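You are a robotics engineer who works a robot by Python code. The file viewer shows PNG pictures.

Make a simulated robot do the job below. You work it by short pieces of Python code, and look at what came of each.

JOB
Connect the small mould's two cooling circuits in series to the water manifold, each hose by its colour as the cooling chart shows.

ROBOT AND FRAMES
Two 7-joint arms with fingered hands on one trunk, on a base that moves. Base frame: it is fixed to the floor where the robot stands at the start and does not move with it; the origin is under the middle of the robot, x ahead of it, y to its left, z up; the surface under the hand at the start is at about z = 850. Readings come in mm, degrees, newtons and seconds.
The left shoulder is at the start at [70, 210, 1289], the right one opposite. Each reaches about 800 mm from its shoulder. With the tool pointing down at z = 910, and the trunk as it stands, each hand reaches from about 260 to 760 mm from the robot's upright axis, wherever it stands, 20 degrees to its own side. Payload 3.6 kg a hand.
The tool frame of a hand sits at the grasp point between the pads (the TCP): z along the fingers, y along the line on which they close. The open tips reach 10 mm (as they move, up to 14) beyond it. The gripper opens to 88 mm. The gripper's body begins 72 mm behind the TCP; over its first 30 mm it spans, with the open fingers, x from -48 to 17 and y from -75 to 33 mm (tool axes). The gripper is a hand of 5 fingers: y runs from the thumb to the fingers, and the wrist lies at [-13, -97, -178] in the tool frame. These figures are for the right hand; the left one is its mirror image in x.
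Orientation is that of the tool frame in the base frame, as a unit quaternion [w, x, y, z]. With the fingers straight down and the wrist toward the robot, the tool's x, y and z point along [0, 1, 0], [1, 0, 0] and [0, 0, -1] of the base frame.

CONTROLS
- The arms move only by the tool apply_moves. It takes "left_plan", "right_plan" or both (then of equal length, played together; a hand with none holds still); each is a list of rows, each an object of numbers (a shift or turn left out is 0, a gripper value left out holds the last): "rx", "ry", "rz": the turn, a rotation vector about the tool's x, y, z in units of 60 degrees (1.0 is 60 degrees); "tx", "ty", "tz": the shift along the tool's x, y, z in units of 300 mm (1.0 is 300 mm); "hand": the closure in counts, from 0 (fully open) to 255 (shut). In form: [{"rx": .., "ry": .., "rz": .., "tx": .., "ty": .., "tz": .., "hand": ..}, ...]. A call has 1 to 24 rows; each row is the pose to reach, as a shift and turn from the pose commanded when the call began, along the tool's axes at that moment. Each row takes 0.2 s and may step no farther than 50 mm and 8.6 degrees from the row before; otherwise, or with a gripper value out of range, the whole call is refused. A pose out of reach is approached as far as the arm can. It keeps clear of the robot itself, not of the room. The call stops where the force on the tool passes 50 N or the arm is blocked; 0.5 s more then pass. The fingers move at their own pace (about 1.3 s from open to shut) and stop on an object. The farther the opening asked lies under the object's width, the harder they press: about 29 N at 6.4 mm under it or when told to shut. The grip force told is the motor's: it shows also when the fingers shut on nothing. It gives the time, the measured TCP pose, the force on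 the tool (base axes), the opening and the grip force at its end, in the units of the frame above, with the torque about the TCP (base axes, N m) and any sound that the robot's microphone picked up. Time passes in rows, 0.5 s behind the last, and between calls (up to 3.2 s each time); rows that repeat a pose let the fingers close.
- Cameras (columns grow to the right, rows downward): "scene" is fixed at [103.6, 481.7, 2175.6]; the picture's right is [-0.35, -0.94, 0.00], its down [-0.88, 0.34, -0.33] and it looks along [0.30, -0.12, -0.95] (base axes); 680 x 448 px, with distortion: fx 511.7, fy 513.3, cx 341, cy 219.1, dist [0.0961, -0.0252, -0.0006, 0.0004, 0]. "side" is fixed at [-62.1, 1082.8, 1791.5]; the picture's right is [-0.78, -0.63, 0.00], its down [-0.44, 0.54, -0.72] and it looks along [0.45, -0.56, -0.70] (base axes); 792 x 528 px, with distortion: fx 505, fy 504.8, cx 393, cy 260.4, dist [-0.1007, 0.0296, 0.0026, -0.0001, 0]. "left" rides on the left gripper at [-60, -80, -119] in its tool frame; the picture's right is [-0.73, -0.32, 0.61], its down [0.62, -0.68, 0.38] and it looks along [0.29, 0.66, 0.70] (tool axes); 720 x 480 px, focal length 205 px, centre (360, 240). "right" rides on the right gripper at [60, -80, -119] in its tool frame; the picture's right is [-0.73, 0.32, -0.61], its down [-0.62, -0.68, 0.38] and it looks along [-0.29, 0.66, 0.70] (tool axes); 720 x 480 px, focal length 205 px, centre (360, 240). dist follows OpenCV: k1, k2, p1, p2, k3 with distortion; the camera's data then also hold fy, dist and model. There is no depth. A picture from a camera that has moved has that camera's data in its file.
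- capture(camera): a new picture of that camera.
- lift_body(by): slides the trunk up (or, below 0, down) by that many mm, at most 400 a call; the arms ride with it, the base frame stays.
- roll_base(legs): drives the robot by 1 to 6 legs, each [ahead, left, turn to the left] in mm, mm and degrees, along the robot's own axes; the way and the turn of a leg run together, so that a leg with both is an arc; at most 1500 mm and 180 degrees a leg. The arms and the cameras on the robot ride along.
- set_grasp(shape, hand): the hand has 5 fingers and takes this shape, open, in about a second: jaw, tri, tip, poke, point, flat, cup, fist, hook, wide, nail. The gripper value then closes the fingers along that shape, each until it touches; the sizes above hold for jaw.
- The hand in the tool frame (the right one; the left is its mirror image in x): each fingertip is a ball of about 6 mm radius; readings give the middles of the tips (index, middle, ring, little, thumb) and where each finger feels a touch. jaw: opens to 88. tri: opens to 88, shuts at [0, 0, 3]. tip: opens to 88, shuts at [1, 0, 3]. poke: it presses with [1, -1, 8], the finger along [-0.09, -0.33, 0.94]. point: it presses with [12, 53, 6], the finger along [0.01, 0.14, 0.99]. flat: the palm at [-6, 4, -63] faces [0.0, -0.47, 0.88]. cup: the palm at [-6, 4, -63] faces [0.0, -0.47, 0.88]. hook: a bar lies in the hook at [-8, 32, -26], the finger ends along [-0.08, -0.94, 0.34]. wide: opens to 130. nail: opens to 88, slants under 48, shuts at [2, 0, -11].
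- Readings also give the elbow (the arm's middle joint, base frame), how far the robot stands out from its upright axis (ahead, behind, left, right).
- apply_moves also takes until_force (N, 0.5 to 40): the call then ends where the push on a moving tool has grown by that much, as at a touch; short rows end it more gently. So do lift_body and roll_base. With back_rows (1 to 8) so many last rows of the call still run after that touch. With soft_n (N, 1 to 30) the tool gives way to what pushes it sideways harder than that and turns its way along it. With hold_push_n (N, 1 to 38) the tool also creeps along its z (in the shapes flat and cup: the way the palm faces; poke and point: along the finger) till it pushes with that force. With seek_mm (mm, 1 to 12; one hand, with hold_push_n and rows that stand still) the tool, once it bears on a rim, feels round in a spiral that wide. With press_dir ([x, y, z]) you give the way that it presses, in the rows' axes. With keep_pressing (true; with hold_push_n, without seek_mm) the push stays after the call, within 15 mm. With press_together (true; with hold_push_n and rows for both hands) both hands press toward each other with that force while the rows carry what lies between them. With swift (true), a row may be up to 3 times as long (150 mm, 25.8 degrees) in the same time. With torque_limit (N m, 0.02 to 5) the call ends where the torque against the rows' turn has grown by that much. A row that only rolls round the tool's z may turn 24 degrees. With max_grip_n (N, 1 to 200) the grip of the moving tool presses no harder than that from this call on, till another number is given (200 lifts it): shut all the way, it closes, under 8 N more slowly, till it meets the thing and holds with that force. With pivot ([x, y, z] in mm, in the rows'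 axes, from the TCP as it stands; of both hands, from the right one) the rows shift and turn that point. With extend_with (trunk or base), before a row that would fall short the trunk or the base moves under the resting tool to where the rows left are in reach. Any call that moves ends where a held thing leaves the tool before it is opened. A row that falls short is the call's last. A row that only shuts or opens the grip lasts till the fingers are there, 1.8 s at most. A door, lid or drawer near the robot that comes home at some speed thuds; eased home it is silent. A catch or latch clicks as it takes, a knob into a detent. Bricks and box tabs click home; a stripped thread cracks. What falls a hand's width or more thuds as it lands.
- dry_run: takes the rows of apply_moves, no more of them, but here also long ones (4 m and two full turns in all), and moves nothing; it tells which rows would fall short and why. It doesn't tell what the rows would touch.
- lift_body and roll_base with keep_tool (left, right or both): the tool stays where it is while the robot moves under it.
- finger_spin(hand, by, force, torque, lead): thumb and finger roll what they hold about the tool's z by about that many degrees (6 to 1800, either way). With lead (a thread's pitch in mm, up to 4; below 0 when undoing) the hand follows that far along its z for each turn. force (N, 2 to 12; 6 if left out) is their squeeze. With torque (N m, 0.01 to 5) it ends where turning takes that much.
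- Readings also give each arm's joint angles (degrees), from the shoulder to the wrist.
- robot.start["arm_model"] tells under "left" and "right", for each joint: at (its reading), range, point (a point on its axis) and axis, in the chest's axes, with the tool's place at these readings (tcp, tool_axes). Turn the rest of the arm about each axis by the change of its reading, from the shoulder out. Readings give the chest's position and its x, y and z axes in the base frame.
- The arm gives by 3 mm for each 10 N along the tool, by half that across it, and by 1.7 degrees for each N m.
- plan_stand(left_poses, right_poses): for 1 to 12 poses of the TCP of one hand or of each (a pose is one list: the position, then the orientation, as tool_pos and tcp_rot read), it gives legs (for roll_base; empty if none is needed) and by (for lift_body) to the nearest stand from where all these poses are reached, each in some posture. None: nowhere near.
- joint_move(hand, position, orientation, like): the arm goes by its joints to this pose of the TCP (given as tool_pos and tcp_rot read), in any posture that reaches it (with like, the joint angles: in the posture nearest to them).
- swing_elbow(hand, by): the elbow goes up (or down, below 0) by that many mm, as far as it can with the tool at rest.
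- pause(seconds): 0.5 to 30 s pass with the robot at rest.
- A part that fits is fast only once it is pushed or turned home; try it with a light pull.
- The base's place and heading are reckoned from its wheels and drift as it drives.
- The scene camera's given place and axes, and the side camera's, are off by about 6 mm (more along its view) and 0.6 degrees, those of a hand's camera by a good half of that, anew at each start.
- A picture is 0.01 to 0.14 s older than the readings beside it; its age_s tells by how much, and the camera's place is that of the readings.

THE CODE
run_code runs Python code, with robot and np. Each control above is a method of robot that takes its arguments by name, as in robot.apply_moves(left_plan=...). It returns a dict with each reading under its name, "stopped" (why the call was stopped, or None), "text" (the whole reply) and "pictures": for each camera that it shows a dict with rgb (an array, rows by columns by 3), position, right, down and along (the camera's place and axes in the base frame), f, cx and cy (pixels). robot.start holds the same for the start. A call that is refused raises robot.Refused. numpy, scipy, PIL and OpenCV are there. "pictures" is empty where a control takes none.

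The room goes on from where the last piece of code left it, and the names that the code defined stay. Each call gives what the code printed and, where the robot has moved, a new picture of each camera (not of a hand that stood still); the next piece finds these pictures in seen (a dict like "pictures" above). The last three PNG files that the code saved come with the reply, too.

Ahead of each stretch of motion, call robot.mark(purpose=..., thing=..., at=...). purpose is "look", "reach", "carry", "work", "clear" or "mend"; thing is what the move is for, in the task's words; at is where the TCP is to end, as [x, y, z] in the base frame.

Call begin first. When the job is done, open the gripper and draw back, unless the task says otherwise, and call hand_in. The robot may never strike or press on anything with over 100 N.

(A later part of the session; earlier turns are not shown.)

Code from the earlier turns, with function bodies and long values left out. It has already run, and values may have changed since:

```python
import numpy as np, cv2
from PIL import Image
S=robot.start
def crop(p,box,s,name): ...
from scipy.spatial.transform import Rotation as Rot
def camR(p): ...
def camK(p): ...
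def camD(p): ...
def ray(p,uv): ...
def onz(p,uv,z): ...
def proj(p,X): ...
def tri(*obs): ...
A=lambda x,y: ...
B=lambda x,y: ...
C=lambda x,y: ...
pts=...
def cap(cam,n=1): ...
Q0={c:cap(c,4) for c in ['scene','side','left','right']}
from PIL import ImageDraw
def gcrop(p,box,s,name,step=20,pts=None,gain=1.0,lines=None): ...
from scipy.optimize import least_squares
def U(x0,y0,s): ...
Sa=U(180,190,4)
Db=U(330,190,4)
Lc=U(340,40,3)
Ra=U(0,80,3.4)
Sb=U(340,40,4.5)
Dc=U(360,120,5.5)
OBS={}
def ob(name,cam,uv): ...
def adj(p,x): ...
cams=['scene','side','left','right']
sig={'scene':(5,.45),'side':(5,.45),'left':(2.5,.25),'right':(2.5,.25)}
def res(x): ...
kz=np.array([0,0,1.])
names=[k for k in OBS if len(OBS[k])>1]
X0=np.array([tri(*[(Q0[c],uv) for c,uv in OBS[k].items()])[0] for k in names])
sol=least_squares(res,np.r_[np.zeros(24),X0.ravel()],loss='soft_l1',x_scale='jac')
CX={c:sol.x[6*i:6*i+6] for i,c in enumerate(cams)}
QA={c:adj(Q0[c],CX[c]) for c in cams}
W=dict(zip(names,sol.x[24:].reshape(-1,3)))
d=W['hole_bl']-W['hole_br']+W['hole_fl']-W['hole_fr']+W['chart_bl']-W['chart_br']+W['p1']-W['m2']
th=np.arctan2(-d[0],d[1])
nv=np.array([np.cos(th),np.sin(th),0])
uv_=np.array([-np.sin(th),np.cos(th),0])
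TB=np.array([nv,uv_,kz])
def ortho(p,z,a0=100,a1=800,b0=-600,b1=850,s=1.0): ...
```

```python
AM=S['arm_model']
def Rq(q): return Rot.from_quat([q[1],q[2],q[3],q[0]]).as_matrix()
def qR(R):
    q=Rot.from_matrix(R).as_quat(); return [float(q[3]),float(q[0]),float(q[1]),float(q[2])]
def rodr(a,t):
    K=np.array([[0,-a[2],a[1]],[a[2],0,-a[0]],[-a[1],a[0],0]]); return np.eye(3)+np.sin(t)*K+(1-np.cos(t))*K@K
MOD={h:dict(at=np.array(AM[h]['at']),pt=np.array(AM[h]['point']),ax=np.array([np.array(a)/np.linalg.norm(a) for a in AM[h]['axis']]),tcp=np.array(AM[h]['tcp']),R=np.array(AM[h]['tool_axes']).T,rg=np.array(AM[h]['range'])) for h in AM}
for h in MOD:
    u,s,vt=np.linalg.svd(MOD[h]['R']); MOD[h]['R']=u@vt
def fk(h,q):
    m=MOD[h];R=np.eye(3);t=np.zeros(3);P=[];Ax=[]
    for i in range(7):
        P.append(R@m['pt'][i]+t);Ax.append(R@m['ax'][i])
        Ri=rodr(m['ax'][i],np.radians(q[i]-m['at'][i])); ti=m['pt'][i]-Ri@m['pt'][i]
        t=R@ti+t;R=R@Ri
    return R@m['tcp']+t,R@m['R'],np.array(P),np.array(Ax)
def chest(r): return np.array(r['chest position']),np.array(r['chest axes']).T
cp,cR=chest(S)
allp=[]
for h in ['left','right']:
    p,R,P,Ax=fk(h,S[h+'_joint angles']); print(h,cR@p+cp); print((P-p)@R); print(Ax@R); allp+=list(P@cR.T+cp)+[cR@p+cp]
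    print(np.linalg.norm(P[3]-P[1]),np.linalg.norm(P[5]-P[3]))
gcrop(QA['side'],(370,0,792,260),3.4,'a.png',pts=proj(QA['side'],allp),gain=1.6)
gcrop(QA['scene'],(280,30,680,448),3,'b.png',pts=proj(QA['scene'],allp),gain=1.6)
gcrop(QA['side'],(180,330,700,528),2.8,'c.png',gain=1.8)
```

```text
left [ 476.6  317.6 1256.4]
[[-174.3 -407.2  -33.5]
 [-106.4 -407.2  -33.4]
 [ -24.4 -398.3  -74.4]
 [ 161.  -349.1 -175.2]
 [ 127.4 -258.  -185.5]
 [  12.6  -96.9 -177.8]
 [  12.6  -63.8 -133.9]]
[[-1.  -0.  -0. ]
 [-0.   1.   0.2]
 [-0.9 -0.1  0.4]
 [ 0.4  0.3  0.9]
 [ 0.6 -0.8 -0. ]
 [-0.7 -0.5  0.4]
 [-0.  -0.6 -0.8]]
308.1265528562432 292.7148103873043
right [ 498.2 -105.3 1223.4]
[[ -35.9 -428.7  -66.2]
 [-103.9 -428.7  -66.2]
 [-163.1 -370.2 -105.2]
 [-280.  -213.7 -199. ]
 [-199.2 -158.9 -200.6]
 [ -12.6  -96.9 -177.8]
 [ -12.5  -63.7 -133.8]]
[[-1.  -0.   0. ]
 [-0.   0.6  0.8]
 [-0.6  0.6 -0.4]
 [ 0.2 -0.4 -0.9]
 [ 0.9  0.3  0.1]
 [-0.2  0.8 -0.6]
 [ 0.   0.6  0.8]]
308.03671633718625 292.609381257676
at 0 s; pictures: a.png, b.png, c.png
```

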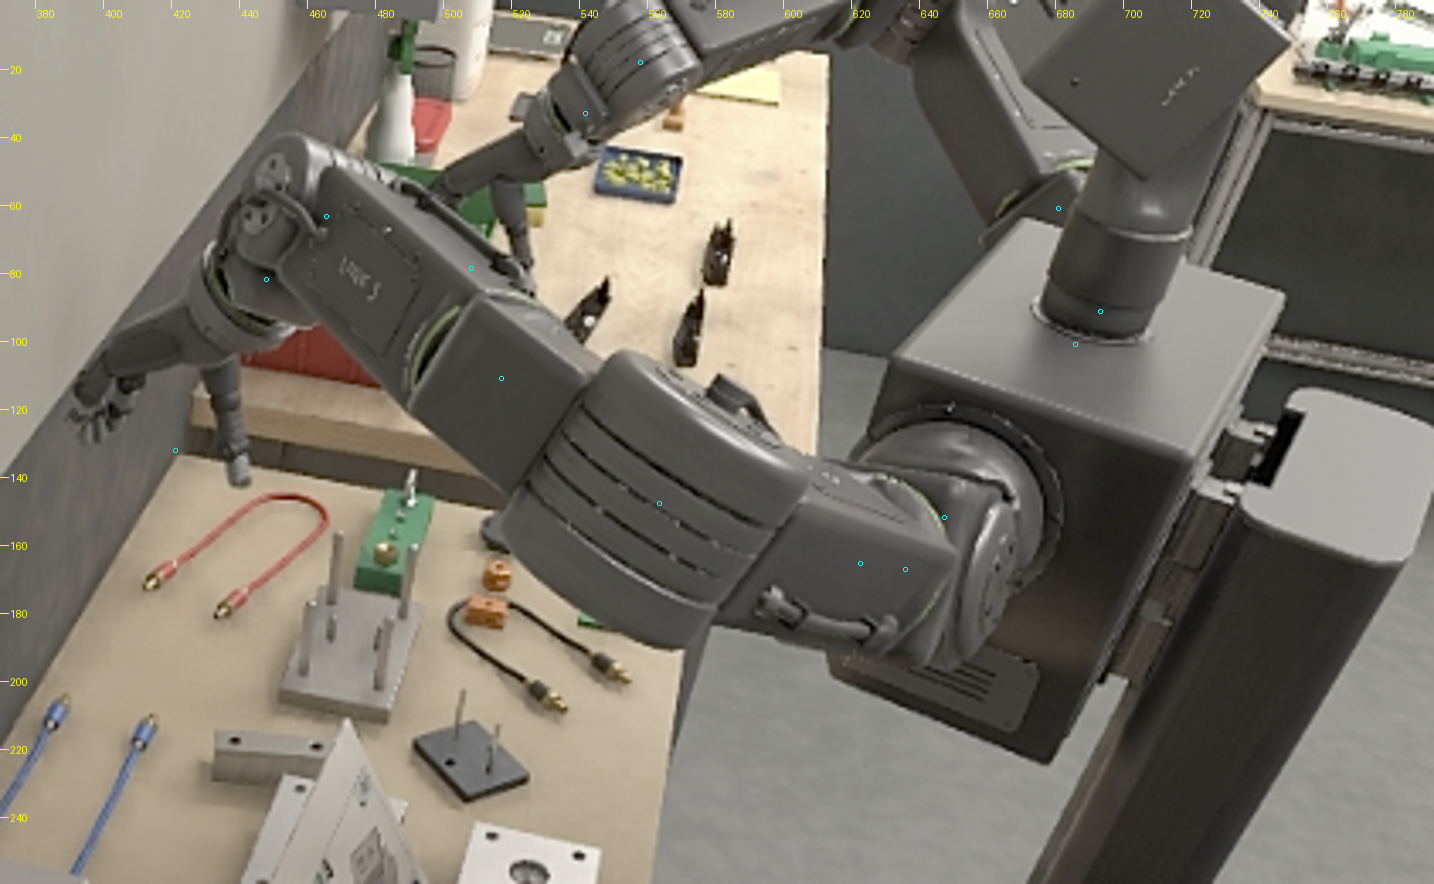

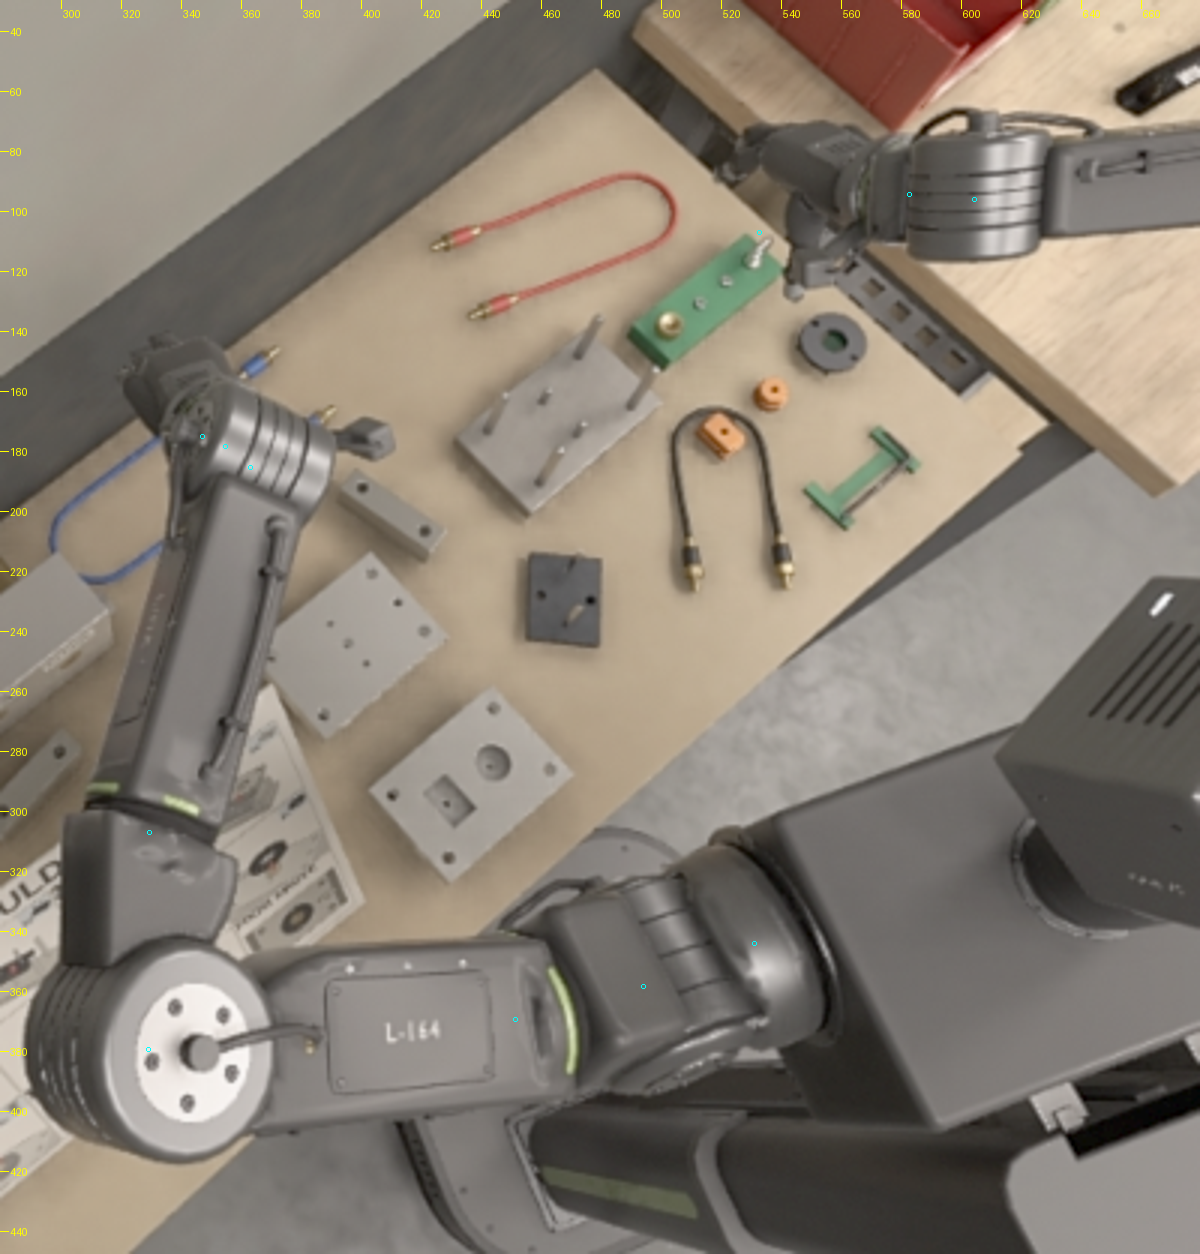

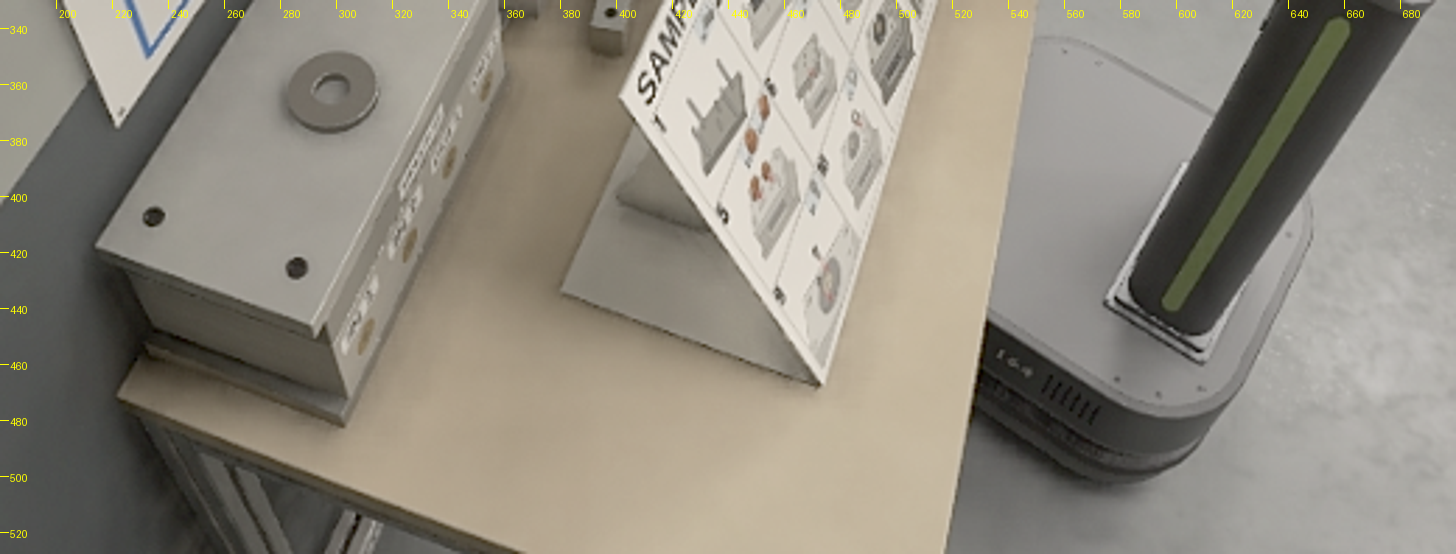

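```python
def unit(v): v=np.array(v,float); return v/np.linalg.norm(v)
def sub1(w,p,q):
    p=p-w*(w@p);q=q-w*(w@q); return np.arctan2(w@np.cross(p,q),p@q)
def dec3(w1,w2,w3,R):
    q=R@w3;c=w1@w2
    al=(c*(w2@w3)-w1@q)/(c*c-1);be=(c*(w1@q)-w2@w3)/(c*c-1);cr=np.cross(w1,w2)
    g2=(1-al*al-be*be-2*al*be*c)/(cr@cr)
    if g2<0: return []
    out=[]
    for s in (1,-1):
        z=al*w1+be*w2+s*np.sqrt(g2)*cr
        t2=sub1(w2,w3,z);t1=sub1(w1,z,q)
        R3=(rodr(w1,t1)@rodr(w2,t2)).T@R
        t3=sub1(w3,w2,R3@w2); out.append(np.degrees([t1,t2,t3]))
    return out
def wrap(x): return (x+180)%360-180
def frame(a,b):
    a=unit(a);c=unit(np.cross(a,b)); return np.array([a,np.cross(c,a),c]).T
def ik(h,p,R,psi):
    # p,R in chest axes; psi: elbow swivel, 0 = straight up, + = outward
    m=MOD[h];Sh,E0,W0=m['pt'][1],m['pt'][3],m['pt'][5];ax=m['ax']
    Wc=p+R@(m['R'].T@(W0-m['tcp']));L1=np.linalg.norm(E0-Sh);L2=np.linalg.norm(W0-E0);D=np.linalg.norm(Wc-Sh)
    if D>L1+L2-1 or D<150: return []
    ang=np.arccos((D*D-L1*L1-L2*L2)/(2*L1*L2));ang0=np.arccos(unit(E0-Sh)@unit(W0-E0))
    t4=ang-ang0;R4=rodr(ax[3],t4);W1=E0+R4@(W0-E0)
    e=unit(Wc-Sh);up=unit(kz-e*e[2]);out=np.cross(up,e)*(1 if h=='left' else -1)
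    x=(D*D+L1*L1-L2*L2)/(2*D);E=Sh+e*x+np.sqrt(L1*L1-x*x)*(up*np.cos(np.radians(psi))+out*np.sin(np.radians(psi)))
    R3=frame(Wc-Sh,E-Sh)@frame(W1-Sh,E0-Sh).T
    Rw=(R3@R4).T@R@m['R'].T;sols=[]
    mid=m['rg'].mean(1)
    for a in dec3(ax[0],ax[1],ax[2],R3):
        for b in dec3(ax[4],ax[5],ax[6],Rw):
            q=m['at']+np.r_[a,np.degrees(t4),b];q=mid+wrap(q-mid)
            mg=np.minimum(q-m['rg'][:,0],m['rg'][:,1]-q).min()
            if mg>0: sols.append((q,mg,E,Wc))
    return sols
def swivel(h,q):
    _,_,P,_=fk(h,q);e=unit(P[5]-P[1]);up=unit(kz-e*e[2]);out=np.cross(up,e)*(1 if h=='left' else -1);v=P[3]-P[1]
    return np.degrees(np.arctan2(v@out,v@up))
for h in MOD:
    q=MOD[h]['at'];ps=swivel(h,q);print(h,ps,[(s[0],s[1]) for s in ik(h,MOD[h]['tcp'],MOD[h]['R'],ps)])
Rz=lambda d:rodr(kz,np.radians(d))
# everything below in table axes (a to the wall, b to the left, z up)
def toolR(h,yaw,pitch=0,roll=0):
    # plug points along yaw; pitch: wrist leans back from the plug's tip; roll: wrist swings towards upright
    s=1 if h=='right' else -1
    x=np.array([s,0,0.]);z=-kz;R=np.array([x,np.cross(z,x),z]).T
    R=rodr(np.array([0,1.,0]),-np.radians(pitch))@R
    R=rodr(np.array([1.,0,0]),s*np.radians(roll))@R
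    return Rz(yaw)@R
HS=np.array([[0,0,0,9],[5,24,-22,9],[-9,24,-22,9],[-23,26,-22,9],[-38,28,-30,9],[7,22,-55,11],[-15,22,-55,11],[-37,20,-58,11],[0,-25,-25,10],[2,-42,-55,13],[0,-52,-80,17],
 [-2,-5,-80,19],[-29,-5,-80,19],[-2,-28,-100,20],[-28,-28,-100,20],[-12.5,-48,-113,34],[-12.5,-64,-134,38],[60,-80,-119,18],[35,-72,-126,14],[-12.6,-97,-178,48]],float)
def handS(h,p,R):
    H=HS.copy()
    if h=='left': H[:,0]*=-1
    return np.c_[H[:,:3]@R.T+p,H[:,3]]
def armS(Sh,E,Wc):
    t=np.linspace(0,1,9)[1:-1,None]
    return np.r_[np.c_[Wc+(E-Wc)*t,np.linspace(37,46,7)],[np.r_[E,70]],np.c_[E+(Sh-E)*t,np.full(7,52)]]
def dbox(X,lo,hi):
    d=np.maximum(np.array(lo)-X,X-np.array(hi)); return np.linalg.norm(np.maximum(d,0),axis=1)+np.minimum(d.max(1),0)
s_tl,s_tr,s_bl=TB@W['sign_tl'],TB@W['sign_tr'],TB@W['sign_bl']
SF=frame(s_tr-s_tl,s_bl-s_tl)
def clear(Sp):
    X,r=Sp[:,:3],Sp[:,3]
    return dict(sign=(dbox((X-s_tl)@SF,[0,0,-2],[421,300,2])-r).min(),mould=(dbox(X,[585.5,441,850],[735,741,1003])-r).min(),
      man=(dbox(X,[585.5,211,850],[655,381,949])-r).min(),wall=(741-X[:,0]-r).min())
def postures(h,p,R,base,psis=range(0,171,10)):
    a,b,hd,zc=base;Rb=Rz(hd);c=np.array([a,b,zc])+Rb@[3.5,1.5,0];out=[]
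    for ps in psis:
        for q,mg,E,Wc in ik(h,Rb.T@(p-c),Rb.T@R,ps):
            Sp=armS(Rb@MOD[h]['pt'][1]+c,Rb@E+c,Rb@Wc+c); out.append((ps,q,mg,min(clear(Sp).values()),Rb@E+c))
    return out
for h in ['right','left']:
  for pitch in (5,10,15):
    for roll in (0,20,35):
        R=toolR(h,0,pitch,roll)
        print(h,pitch,roll,{k:round(v) for k,v in clear(handS(h,np.array([568.5,557,901]),R)).items()},round(clear(handS(h,np.array([540,557,901]),R))['sign']),R@[-12.6*(1 if h=='right' else -1),-97,-178])
```

```text
left 72.97979417160981 [(array([-12.2, 117.1,  25.6, 117. ,  94.5, -58.6,  42.8]), np.float64(22.390000000000015)), (array([ -12.2,  117.1,   25.6,  117. ,  -85.5,   58.6, -137.2]), np.float64(22.37970148222439))]
right 71.25637925161729 [(array([ 123.8,   40. , -107.6,  117.1,   78.4,  -73.7,   79.1]), np.float64(7.299999999999983)), (array([ 123.8,   40. , -107.6,  117.1, -101.6,   73.7, -100.9]), np.float64(7.293458601617374)), (array([-56.2, 140. ,  72.4, 117.1,  78.4, -73.7,  79.1]), np.float64(7.02653550264381)), (array([ -56.2,  140. ,   72.4,  117.1, -101.6,   73.7, -100.9]), np.float64(7.02653550264381))]
right 5 0 {'sign': 66, 'mould': 4, 'man': 144, 'wall': 105} 44 [-28.1  97.  176.2]
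right 5 20 {'sign': 48, 'mould': 4, 'man': 126, 'wall': 105} 20 [-28.1  30.9 198.8]
right 5 35 {'sign': 51, 'mould': 4, 'man': 116, 'wall': 105} 22 [-28.1 -21.6 200. ]
right 10 0 {'sign': 55, 'mould': 7, 'man': 144, 'wall': 116} 34 [-43.3  97.  173.1]
right 10 20 {'sign': 34, 'mould': 7, 'man': 127, 'wall': 116} 6 [-43.3  31.9 195.8]
right 10 35 {'sign': 36, 'mould': 7, 'man': 117, 'wall': 116} 8 [-43.3 -19.8 197.4]
right 15 0 {'sign': 46, 'mould': 8, 'man': 144, 'wall': 127} 26 [-58.2  97.  168.7]
right 15 20 {'sign': 21, 'mould': 8, 'man': 128, 'wall': 127} -5 [-58.2  33.5 191.7]
right 15 35 {'sign': 22, 'mould': 8, 'man': 118, 'wall': 127} -5 [-58.2 -17.3 193.8]
left 5 0 {'sign': 59, 'mould': 4, 'man': 104, 'wall': 105} 33 [-28.1 -97.  176.2]
left 5 20 {'sign': 51, 'mould': 4, 'man': 145, 'wall': 105} 23 [-28.1 -30.9 198.8]
left 5 35 {'sign': 49, 'mould': 4, 'man': 161, 'wall': 105} 21 [-28.1  21.6 200. ]
left 10 0 {'sign': 46, 'mould': 7, 'man': 107, 'wall': 116} 21 [-43.3 -97.  173.1]
left 10 20 {'sign': 37, 'mould': 7, 'man': 145, 'wall': 116} 9 [-43.3 -31.9 195.8]
left 10 35 {'sign': 34, 'mould': 7, 'man': 161, 'wall': 116} 6 [-43.3  19.8 197.4]
left 15 0 {'sign': 35, 'mould': 8, 'man': 109, 'wall': 127} 11 [-58.2 -97.  168.7]
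left 15 20 {'sign': 23, 'mould': 8, 'man': 146, 'wall': 127} -3 [-58.2 -33.5 191.7]
left 15 35 {'sign': 21, 'mould': 8, 'man': 161, 'wall': 127} -6 [-58.2  17.3 193.8]
at 0 s; pictures: none, as the robot has not moved
```

```python
import time
PB={'IN1':698.2,'IN2':628.0,'OUT1':557.5,'OUT2':487.2,'FLOW':336.3,'RET':256.5}
t0=time.time()
for h,port in [('right','OUT1'),('left','OUT1'),('left','IN2'),('right','IN2')]:
  out=[]
  for roll in (0,20):
    R=toolR(h,0,5,roll);p=np.array([540,PB[port],901.])
    for a in (100,160,220):
      for hd in (-40,-20,0,20,40):
        for db in range(-400,401,100):
          for zc in (1300,1400):
            ps=[x for x in postures(h,p,R,(a,PB[port]+db,hd,zc),range(20,121,20)) if x[2]>8]
            if ps:
                x=max(ps,key=lambda x:x[3]); out.append((round(x[3]),roll,a,hd,db,zc,x[0],round(x[2]),sorted(set(y[0] for y in ps if y[3]>25))))
  out.sort(key=lambda x:-x[0])
  print(h,port,time.time()-t0)
  for a in (100,160,220):
    for hd in (-40,-20,0,20,40):
      for roll in (0,20):
        o=[x for x in out if x[2]==a and x[3]==hd and x[1]==roll]
        if o and o[0][0]>15: print('  ',o[0], sorted(set(x[4] for x in o if x[0]>22)))
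  if time.time()-t0>40: break
```

```text
right OUT1 4.862142324447632
   (19, 0, 100, -40, 400, 1400, 120, 10, []) []
   (27, 20, 100, 0, 0, 1300, 60, 13, [60]) [0, 100]
   (20, 0, 100, 20, 400, 1400, 40, 15, []) []
   (36, 20, 100, 20, 0, 1300, 60, 10, [60]) [-200, -100, 0, 100, 200, 300, 400]
   (43, 0, 100, 40, 200, 1400, 40, 9, [40]) [200, 300, 400]
   (42, 20, 100, 40, -100, 1300, 60, 13, [60]) [-300, -200, -100, 0, 100, 200, 300]
   (25, 20, 160, -20, 100, 1300, 60, 14, []) [100]
   (35, 20, 160, 0, 0, 1300, 60, 8, [60]) [0, 100, 200]
   (38, 0, 160, 20, 400, 1300, 20, 13, [20]) [400]
   (43, 20, 160, 20, 0, 1300, 60, 12, [60]) [-200, -100, 0, 100, 200, 300, 400]
   (45, 0, 160, 40, 300, 1400, 20, 13, [20]) [300, 400]
   (45, 20, 160, 40, -200, 1300, 60, 14, [60]) [-300, -200, -100, 0, 100, 200, 300, 400]
   (19, 20, 220, -40, 200, 1400, 60, 9, []) []
   (32, 20, 220, -20, 100, 1300, 60, 13, [60]) [100, 200]
   (42, 20, 220, 0, 0, 1300, 60, 14, [60]) [0, 100, 300]
   (39, 0, 220, 20, 400, 1300, 20, 13, [20]) [400]
   (42, 20, 220, 20, -200, 1300, 60, 9, [60]) [-200, -100, 200, 300, 400]
   (32, 0, 220, 40, 400, 1400, 120, 13, [120]) [-100, 400]
   (45, 20, 220, 40, 200, 1400, 20, 18, [20]) [-300, -200, 200, 400]
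left OUT1 9.35325288772583
   (41, 0, 100, -40, -200, 1400, 40, 9, [40]) [-400, -300, -200]
   (42, 20, 100, -40, 0, 1400, 60, 17, [60]) [-400, -300, -200, -100, 0, 100, 200, 300]
   (20, 0, 100, -20, -400, 1400, 40, 15, []) []
   (36, 20, 100, -20, 0, 1300, 60, 10, [60]) [-400, -300, -200, -100, 0, 100, 200]
   (28, 20, 100, 0, 0, 1300, 60, 13, [60]) [-200, -100, 0]
   (42, 0, 160, -40, -300, 1300, 20, 10, [20]) [-400, -300]
   (45, 20, 160, -40, 200, 1300, 60, 14, [60]) [-400, -300, -200, -100, 0, 100, 200, 300]
   (34, 0, 160, -20, -400, 1300, 20, 13, [20]) [-400]
   (44, 20, 160, -20, 0, 1300, 60, 12, [60]) [-400, -300, -200, -100, 0, 100, 200]
   (35, 20, 160, 0, 0, 1300, 60, 8, [60]) [-200, -100, 0]
   (25, 20, 160, 20, -100, 1400, 60, 10, []) [-100]
   (29, 0, 220, -40, 100, 1400, 60, 8, [60]) [100]
   (47, 20, 220, -40, -200, 1400, 20, 18, [20]) [-400, -200, 200, 300]
   (37, 0, 220, -20, -400, 1300, 20, 13, [20]) [-400]
   (43, 20, 220, -20, 200, 1300, 60, 9, [60]) [-400, -300, -200, 100, 200]
   (43, 20, 220, 0, 0, 1300, 60, 14, [60]) [-300, -100, 0]
   (32, 20, 220, 20, -100, 1300, 60, 13, [60]) [-200, -100]
   (18, 20, 220, 40, -200, 1400, 60, 9, []) []
left IN2 13.671940088272095
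   (38, 0, 100, -40, -200, 1400, 40, 9, [40]) [-400, -300, -200]
   (43, 20, 100, -40, 100, 1300, 60, 13, [60]) [-300, -200, -100, 0, 100, 200, 300]
   (17, 0, 100, -20, -400, 1400, 40, 15, []) []
   (37, 20, 100, -20, 0, 1300, 60, 10, [60]) [-300, -200, -100, 0, 100, 200]
   (30, 20, 100, 0, 0, 1300, 60, 13, [60]) [-200, -100, 0]
   (19, 20, 100, 20, -100, 1300, 60, 14, []) []
   (39, 0, 160, -40, -300, 1300, 20, 10, [20]) [-400, -300]
   (45, 20, 160, -40, 200, 1300, 60, 14, [60]) [-400, -300, -200, -100, 0, 100, 200, 300]
   (31, 0, 160, -20, -400, 1300, 20, 13, [20]) [-400]
   (44, 20, 160, -20, 0, 1300, 60, 12, [60]) [-400, -300, -200, -100, 0, 100, 200]
   (37, 20, 160, 0, 0, 1300, 60, 8, [60]) [-200, -100, 0]
   (27, 20, 160, 20, -100, 1300, 60, 14, [60]) [-100]
   (29, 0, 220, -40, 100, 1400, 60, 8, [60]) [100]
   (45, 20, 220, -40, -200, 1400, 20, 18, [20]) [-400, -200, 200, 300]
   (33, 0, 220, -20, -400, 1300, 20, 13, [20]) [-400]
   (44, 20, 220, -20, 200, 1300, 60, 9, [60]) [-400, -300, -200, 100, 200]
   (43, 20, 220, 0, 0, 1300, 60, 14, [60]) [-300, -100, 0]
   (34, 20, 220, 20, -100, 1300, 60, 13, [60]) [-200, -100]
   (20, 20, 220, 40, -200, 1300, 60, 16, []) []
right IN2 18.127763986587524
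   (89, 0, 100, -40, 400, 1400, 120, 10, [80, 100, 120]) [400]
   (17, 20, 100, -40, 300, 1400, 60, 9, []) []
   (59, 0, 100, -20, 400, 1400, 60, 14, [60]) [300, 400]
   (19, 20, 100, -20, 400, 1400, 60, 23, []) []
   (49, 0, 100, 0, 400, 1400, 60, 10, [60]) [400]
   (28, 20, 100, 0, 100, 1400, 60, 13, [60]) [0, 100, 200]
   (68, 0, 100, 20, 400, 1400, 40, 15, [40, 60]) [400]
   (43, 20, 100, 20, 300, 1300, 20, 10, [20, 40]) [-200, -100, 0, 100, 200, 300, 400]
   (86, 0, 100, 40, 300, 1300, 20, 19, [20]) [200, 300, 400]
   (48, 20, 100, 40, 200, 1300, 20, 14, [20, 40]) [-300, -200, -100, 0, 100, 200, 300, 400]
   (65, 0, 160, -40, 400, 1400, 60, 14, [60, 80]) [300, 400]
   (22, 20, 160, -40, 400, 1400, 60, 18, []) []
   (49, 0, 160, -20, 400, 1400, 60, 10, [60]) [400]
   (25, 20, 160, -20, 100, 1400, 60, 10, [60]) [100]
   (39, 20, 160, 0, 0, 1300, 60, 8, [60]) [0, 100, 200]
   (83, 0, 160, 20, 400, 1300, 20, 13, [20, 40]) [400]
   (48, 20, 160, 20, 0, 1300, 60, 12, [60]) [-200, -100, 0, 100, 200, 300, 400]
   (87, 0, 160, 40, 300, 1400, 20, 13, [20]) [300, 400]
   (49, 20, 160, 40, -200, 1300, 60, 14, [60]) [-300, -200, -100, 0, 100, 200, 300, 400]
   (54, 0, 220, -40, 400, 1400, 60, 12, [60]) [400]
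   (19, 20, 220, -40, 200, 1400, 60, 9, []) []
   (36, 20, 220, -20, 100, 1300, 60, 13, [60]) [100, 200]
   (46, 20, 220, 0, 0, 1300, 60, 14, [60]) [0, 100, 300, 400]
   (79, 0, 220, 20, 400, 1300, 20, 13, [20]) [400]
   (46, 20, 220, 20, -200, 1300, 60, 9, [60]) [-200, -100, 200, 300, 400]
   (100, 0, 220, 40, 400, 1400, 120, 13, [100, 120]) [-100, 400]
   (49, 20, 220, 40, 200, 1400, 20, 18, [20]) [-300, -200, 200, 400]
at 0 s; pictures: none, as the robot has not moved
```

```python
def tproj(p,L): return proj(p,np.array(L,float)@TB)
L=[[[720,757,850],[720,757,0]],[[215,757,850],[215,757,0]],[[720,757,150],[215,757,150]],[[720,757,150],[720,-520,150]],[[470,757,150],[470,-520,150]],[[215,757,150],[215,-520,150]]]
gcrop(QA['side'],(200,440,420,528),6,'a.png',gain=2.2,lines=[tproj(QA['side'],l) for l in L])
gcrop(QA['scene'],(60,330,500,448),3.2,'b.png',gain=2.2,lines=[tproj(QA['scene'],l) for l in L])
gcrop(QA['scene'],(380,120,680,448),3.2,'c.png',gain=2.2,lines=[tproj(QA['scene'],l) for l in L])
for z in (150,200,250):
    print(z,[onz(QA['side'],uv,z) for uv in [(556,342.5),(648,412),(597,478),(533,443)]], onz(QA['scene'],(485,306),z),onz(QA['scene'],(411,404),z))
```

```text
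150 [array([ 184.4, -279.1,  150. ]), array([-227.5, -201.6,  150. ]), array([-174.5,  145.1,  150. ]), array([ 54.8, 164.9, 150. ])] [ 215.5 -178.6  150. ] [-14.6 234.1 150. ]
200 [array([ 177. , -237.5,  200. ]), array([-222.5, -162.3,  200. ]), array([-171. ,  173.7,  200. ]), array([ 51.3, 193. , 200. ])] [ 212.7 -162.6  200. ] [-11.7 240.  200. ]
250 [array([ 169.5, -195.9,  250. ]), array([-217.4, -123.1,  250. ]), array([-167.6,  202.4,  250. ]), array([ 47.8, 221. , 250. ])] [ 209.9 -146.5  250. ] [ -8.8 245.8 250. ]
at 0 s; pictures: a.png, b.png, c.png
```

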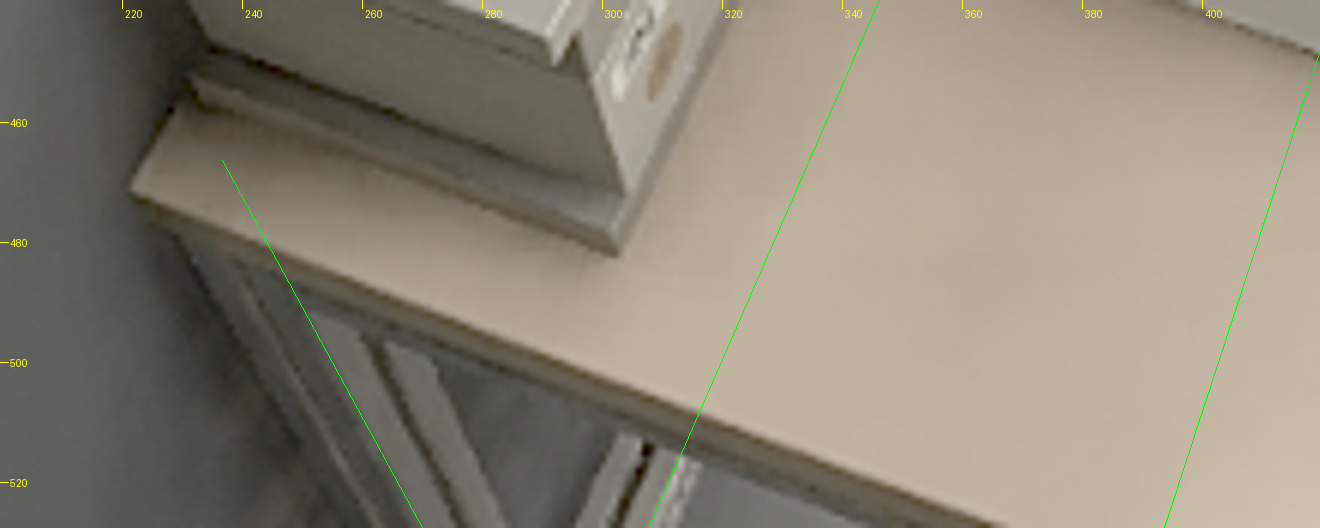

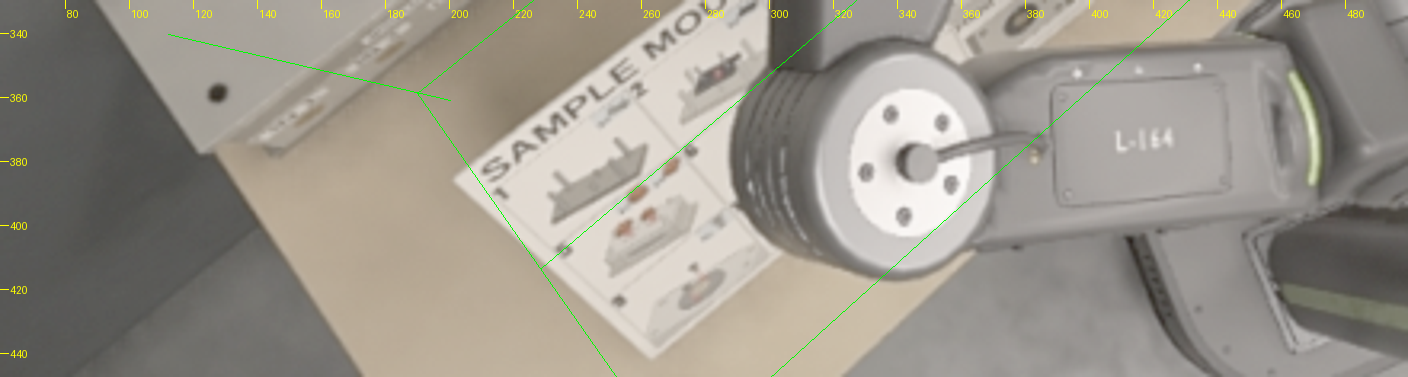

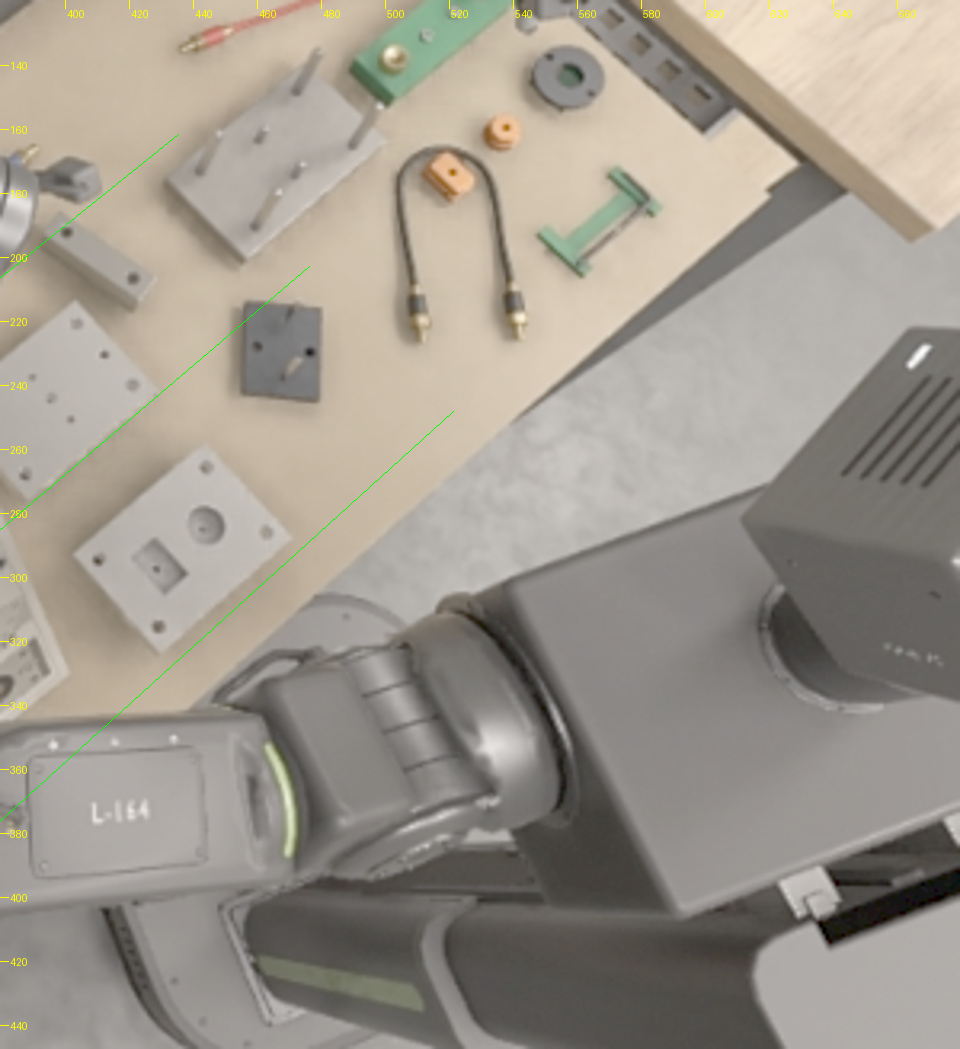

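```python
def ortho2(p,O,ex,ey,w,h,s,tick=10):
    # picture of the plane through O; ex to the right, ey up (base axes)
    xx,yy=np.meshgrid(np.arange(-w,w,1/s),np.arange(h,-h,-1/s))
    X=O+xx.reshape(-1,1)*ex+yy.reshape(-1,1)*ey
    Xc=(X-p['position'])@camR(p).T; x=Xc[:,:2]/Xc[:,2:]
    r2=(x**2).sum(1,keepdims=True);D=camD(p)
    xd=x*(1+D[0]*r2+D[1]*r2**2)+np.c_[2*D[2]*x[:,0]*x[:,1]+D[3]*(r2[:,0]+2*x[:,0]**2),D[2]*(r2[:,0]+2*x[:,1]**2)+2*D[3]*x[:,0]*x[:,1]]
    uv=xd*[p['f'],p.get('fy',p['f'])]+[p['cx'],p['cy']];uv[Xc[:,2]<5]=-99
    im=Image.fromarray(cv2.remap(p['rgb'],uv.reshape(xx.shape+(2,)).astype(np.float32),None,cv2.INTER_CUBIC));d=ImageDraw.Draw(im)
    if tick:
        for t in range(-int(w//tick)*tick,int(w),tick): d.line([((t+w)*s,0),((t+w)*s,7)],fill='yellow'); d.text(((t+w)*s+2,7),str(t),fill='yellow')
        for t in range(-int(h//tick)*tick,int(h),tick): d.line([(0,(h-t)*s),(7,(h-t)*s)],fill='yellow'); d.text((9,(h-t)*s-5),str(t),fill='yellow')
    return im
def sheet(ims,cols,name):
    w=max(i.width for i in ims);h=max(i.height for i in ims);rows=(len(ims)+cols-1)//cols
    S_=Image.new('RGB',(w*cols,h*rows))
    for k,i in enumerate(ims): S_.paste(i,(k%cols*w,k//cols*h))
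    S_.save(name)
ims=[]
for k,c in [('kA','right'),('kB','right'),('bA','right'),('bB','right'),('rB','right'),('rB','left')]:
    t,f=W[k+'_t'],W[k+'_f'];ex=unit(f-t);O=t+ex*30;ey=unit(np.cross(O-QA[c]['position'],ex))
    ims.append(ortho2(QA[c],O,ex,-ey if ey[2]<0 else ey,42,18,8))
sheet(ims,2,'a.png')
for z in (230,260): print(z,[onz(QA['side'],uv,z) for uv in [(574,438),(609,459),(602,388),(583,432)]])
print(tri((QA['side'],(632,105)),(QA['scene'],(540,301))),tri((QA['side'],(719,134)),(QA['scene'],(594,405))),tri((QA['side'],(672,65)),(QA['scene'],(680,245))))
```

```text
230 [array([-51.6, 110.2, 230. ]), array([-175.,  108.,  230.]), array([ -50.4, -130.5,  230. ]), array([-66.7,  71.5, 230. ])]
260 [array([-51.8, 128.9, 260. ]), array([-172.8,  126.7,  260. ]), array([ -50.6, -107.1,  260. ]), array([-66.6,  91. , 260. ])]
(array([ 127.2,  126.1, 1360.1]), array([1., 1.])) (array([ -32.9,  125.7, 1359.9]), array([1.5, 1.5])) (array([ 127.5, -120.8, 1363.7]), array([5.5, 5.5]))
at 0 s; pictures: a.png
```

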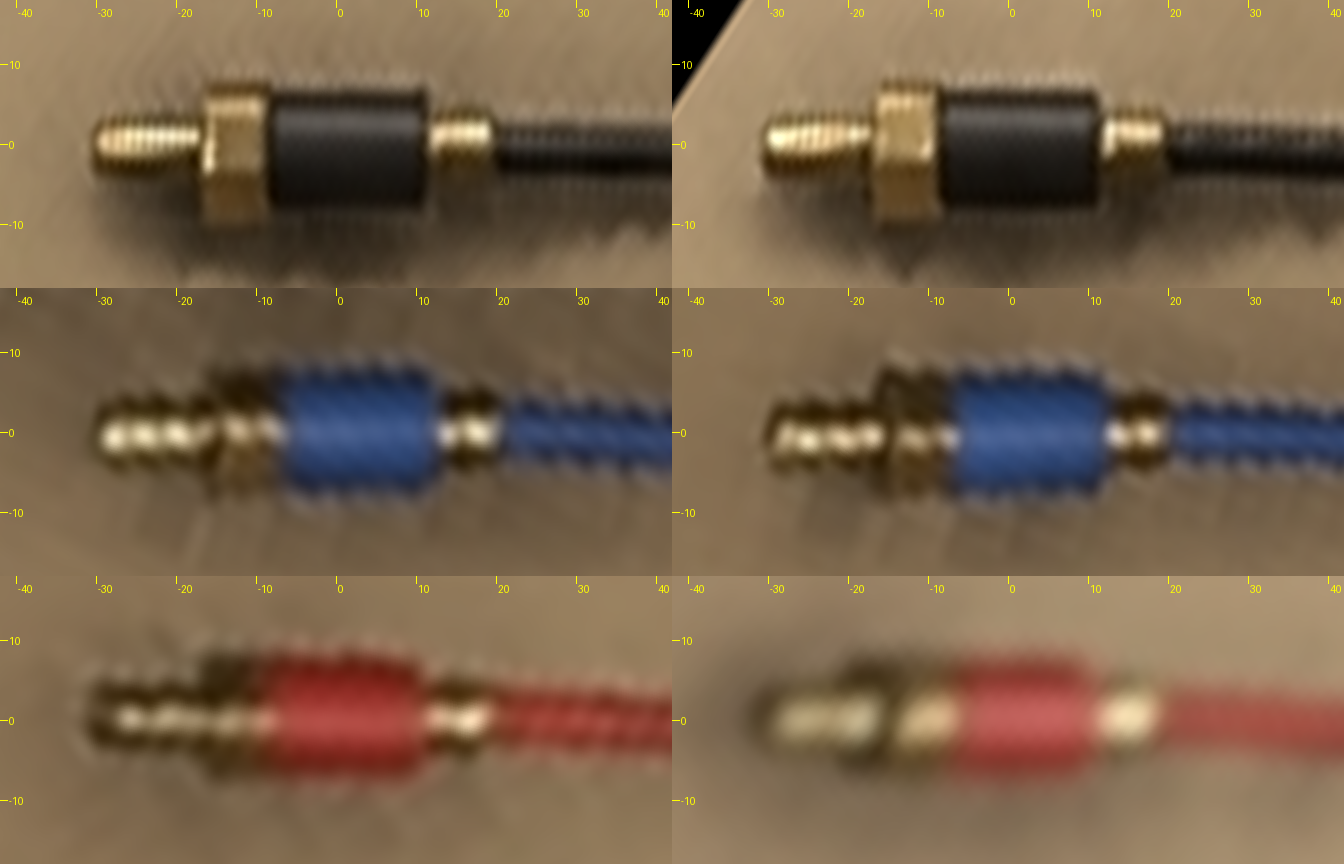

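```python
def feas(h,p,R,base,cl=22,mg=7):
    ps=postures(h,np.array(p,float),R,base,range(0,151,10))
    d={}
    for x in ps:
        if x[2]>mg: d[x[0]]=x[3]
    return d
def fmt(d,cl=22):
    ok=[k for k in d if d[k]>cl]
    return ('%d-%d/%d-%d(%d)'%(min(ok),max(ok),min(d),max(d),max(d.values())) if ok else ('x(%d)'%max(d.values()) if d else '-'))
t0=time.time()
for a in (100,170):
 for hd in (-20,-35):
  for b in (100,200,300):
   for zc in (1250,1330,1400):
    base=(a,b,hd,zc)
    print(base,'pick',fmt(feas('left',(627,-61,862),toolR('left',-90,8,0),base)),'pick2',fmt(feas('left',(690,-40,862),toolR('left',-90,8,0),base)),
      'FLOW0',fmt(feas('left',(542,336,905),toolR('left',0,8,0),base)),'FLOW15',fmt(feas('left',(542,336,905),toolR('left',0,8,15),base)),
      'IN1_10',fmt(feas('left',(542,698,905),toolR('left',0,8,10),base)),'IN1_30',fmt(feas('left',(542,698,905),toolR('left',0,8,30),base)))
print(time.time()-t0)
```

```text
(100, 100, -20, 1250) pick 50-80/50-90(81) pick2 50-80/50-130(75) FLOW0 - FLOW15 30-50/30-50(35) IN1_10 x(14) IN1_30 0-80/0-100(38)
(100, 100, -20, 1330) pick 60-90/60-150(89) pick2 50-90/50-150(98) FLOW0 - FLOW15 60-60/60-60(28) IN1_10 x(13) IN1_30 20-80/20-120(40)
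(100, 100, -20, 1400) pick 60-90/60-150(87) pick2 50-100/50-150(84) FLOW0 - FLOW15 50-70/50-70(33) IN1_10 x(11) IN1_30 0-70/0-150(35)
(100, 200, -20, 1250) pick 50-70/50-110(54) pick2 50-70/50-150(47) FLOW0 - FLOW15 - IN1_10 x(20) IN1_30 0-90/0-90(61)
(100, 200, -20, 1330) pick 60-70/60-150(40) pick2 x(18) FLOW0 - FLOW15 60-60/60-60(37) IN1_10 x(21) IN1_30 0-100/0-100(66)
(100, 200, -20, 1400) pick - pick2 - FLOW0 - FLOW15 60-60/60-60(37) IN1_10 x(18) IN1_30 30-120/30-130(65)
(100, 300, -20, 1250) pick - pick2 - FLOW0 - FLOW15 - IN1_10 0-60/0-60(27) IN1_30 0-80/0-80(76)
(100, 300, -20, 1330) pick - pick2 - FLOW0 - FLOW15 60-60/60-60(40) IN1_10 20-50/20-70(29) IN1_30 0-100/0-100(78)
(100, 300, -20, 1400) pick - pick2 - FLOW0 - FLOW15 60-70/60-70(39) IN1_10 40-60/40-90(27) IN1_30 40-110/40-110(78)
(100, 100, -35, 1250) pick 60-80/60-80(74) pick2 60-80/60-100(72) FLOW0 10-30/10-30(45) FLOW15 10-50/10-50(42) IN1_10 x(14) IN1_30 0-40/0-100(32)
(100, 100, -35, 1330) pick 60-100/60-150(103) pick2 50-100/50-150(102) FLOW0 - FLOW15 30-50/30-50(39) IN1_10 x(15) IN1_30 x(12)
(100, 100, -35, 1400) pick 50-100/50-150(125) pick2 50-100/50-150(116) FLOW0 40-40/40-40(41) FLOW15 40-60/40-70(36) IN1_10 x(15) IN1_30 x(17)
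(100, 200, -35, 1250) pick 50-80/50-80(80) pick2 50-80/50-110(75) FLOW0 - FLOW15 30-50/30-50(43) IN1_10 x(20) IN1_30 0-80/0-80(56)
(100, 200, -35, 1330) pick 50-100/50-150(104) pick2 50-100/50-150(106) FLOW0 - FLOW15 - IN1_10 0-0/0-110(23) IN1_30 0-110/0-110(61)
(100, 200, -35, 1400) pick 60-100/60-150(84) pick2 50-110/50-150(80) FLOW0 - FLOW15 50-60/50-60(42) IN1_10 0-0/0-150(23) IN1_30 80-110/80-130(43)
(100, 300, -35, 1250) pick 50-70/50-110(39) pick2 50-70/50-150(36) FLOW0 - FLOW15 - IN1_10 0-30/0-70(28) IN1_30 0-80/0-80(73)
(100, 300, -35, 1330) pick x(8) pick2 - FLOW0 - FLOW15 60-60/60-60(45) IN1_10 0-40/0-50(31) IN1_30 0-100/0-100(75)
(100, 300, -35, 1400) pick - pick2 - FLOW0 - FLOW15 60-60/60-60(44) IN1_10 20-20/20-100(29) IN1_30 0-120/0-120(76)
(170, 100, -20, 1250) pick 50-70/50-70(76) pick2 50-90/50-90(64) FLOW0 - FLOW15 - IN1_10 x(19) IN1_30 0-80/0-90(48)
(170, 100, -20, 1330) pick 60-90/60-90(89) pick2 60-110/60-150(84) FLOW0 - FLOW15 - IN1_10 x(20) IN1_30 0-80/0-110(51)
(170, 100, -20, 1400) pick 60-110/60-150(113) pick2 60-110/60-150(106) FLOW0 - FLOW15 50-60/50-60(39) IN1_10 x(15) IN1_30 0-80/0-150(50)
(170, 200, -20, 1250) pick 50-80/50-80(76) pick2 50-90/50-100(73) FLOW0 - FLOW15 - IN1_10 0-10/0-80(26) IN1_30 0-90/0-90(68)
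(170, 200, -20, 1330) pick 60-110/60-150(93) pick2 60-110/60-150(98) FLOW0 - FLOW15 - IN1_10 0-20/0-100(28) IN1_30 0-100/0-100(71)
(170, 200, -20, 1400) pick 80-110/80-150(56) pick2 80-130/80-150(51) FLOW0 - FLOW15 60-60/60-60(45) IN1_10 x(7) IN1_30 20-120/20-120(71)
(170, 300, -20, 1250) pick - pick2 - FLOW0 - FLOW15 - IN1_10 0-60/0-60(34) IN1_30 0-80/0-80(78)
(170, 300, -20, 1330) pick - pick2 - FLOW0 - FLOW15 60-60/60-60(49) IN1_10 10-50/10-50(36) IN1_30 0-60/0-60(81)
(170, 300, -20, 1400) pick - pick2 - FLOW0 - FLOW15 60-60/60-60(48) IN1_10 40-70/40-90(30) IN1_30 30-110/30-110(82)
(170, 100, -35, 1250) pick 60-60/60-60(23) pick2 x(18) FLOW0 - FLOW15 - IN1_10 x(18) IN1_30 0-50/0-70(43)
(170, 100, -35, 1330) pick 60-70/60-70(37) pick2 60-120/60-150(74) FLOW0 - FLOW15 30-40/30-40(44) IN1_10 x(-3) IN1_30 60-60/60-120(22)
(170, 100, -35, 1400) pick 60-120/60-150(95) pick2 60-120/60-150(95) FLOW0 - FLOW15 30-50/30-50(44) IN1_10 x(-20) IN1_30 x(18)
(170, 200, -35, 1250) pick 50-60/50-60(65) pick2 50-80/50-80(45) FLOW0 - FLOW15 - IN1_10 10-10/10-50(22) IN1_30 10-50/10-50(63)
(170, 200, -35, 1330) pick 60-80/60-80(74) pick2 50-120/50-150(77) FLOW0 - FLOW15 - IN1_10 0-0/0-110(27) IN1_30 0-60/0-60(69)
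(170, 200, -35, 1400) pick 60-120/60-150(107) pick2 60-130/60-150(100) FLOW0 - FLOW15 50-50/50-50(50) IN1_10 x(-16) IN1_30 90-100/90-120(33)
(170, 300, -35, 1250) pick 50-80/50-80(70) pick2 50-90/50-90(70) FLOW0 - FLOW15 - IN1_10 0-40/0-60(33) IN1_30 0-50/0-50(76)
(170, 300, -35, 1330) pick 60-110/60-150(73) pick2 50-120/50-150(87) FLOW0 - FLOW15 - IN1_10 0-30/0-30(36) IN1_30 0-60/0-60(79)
(170, 300, -35, 1400) pick - pick2 - FLOW0 - FLOW15 60-60/60-60(28) IN1_10 0-0/0-150(37) IN1_30 0-120/0-120(80)
6.236346483230591
at 0 s; pictures: none, as the robot has not moved
```

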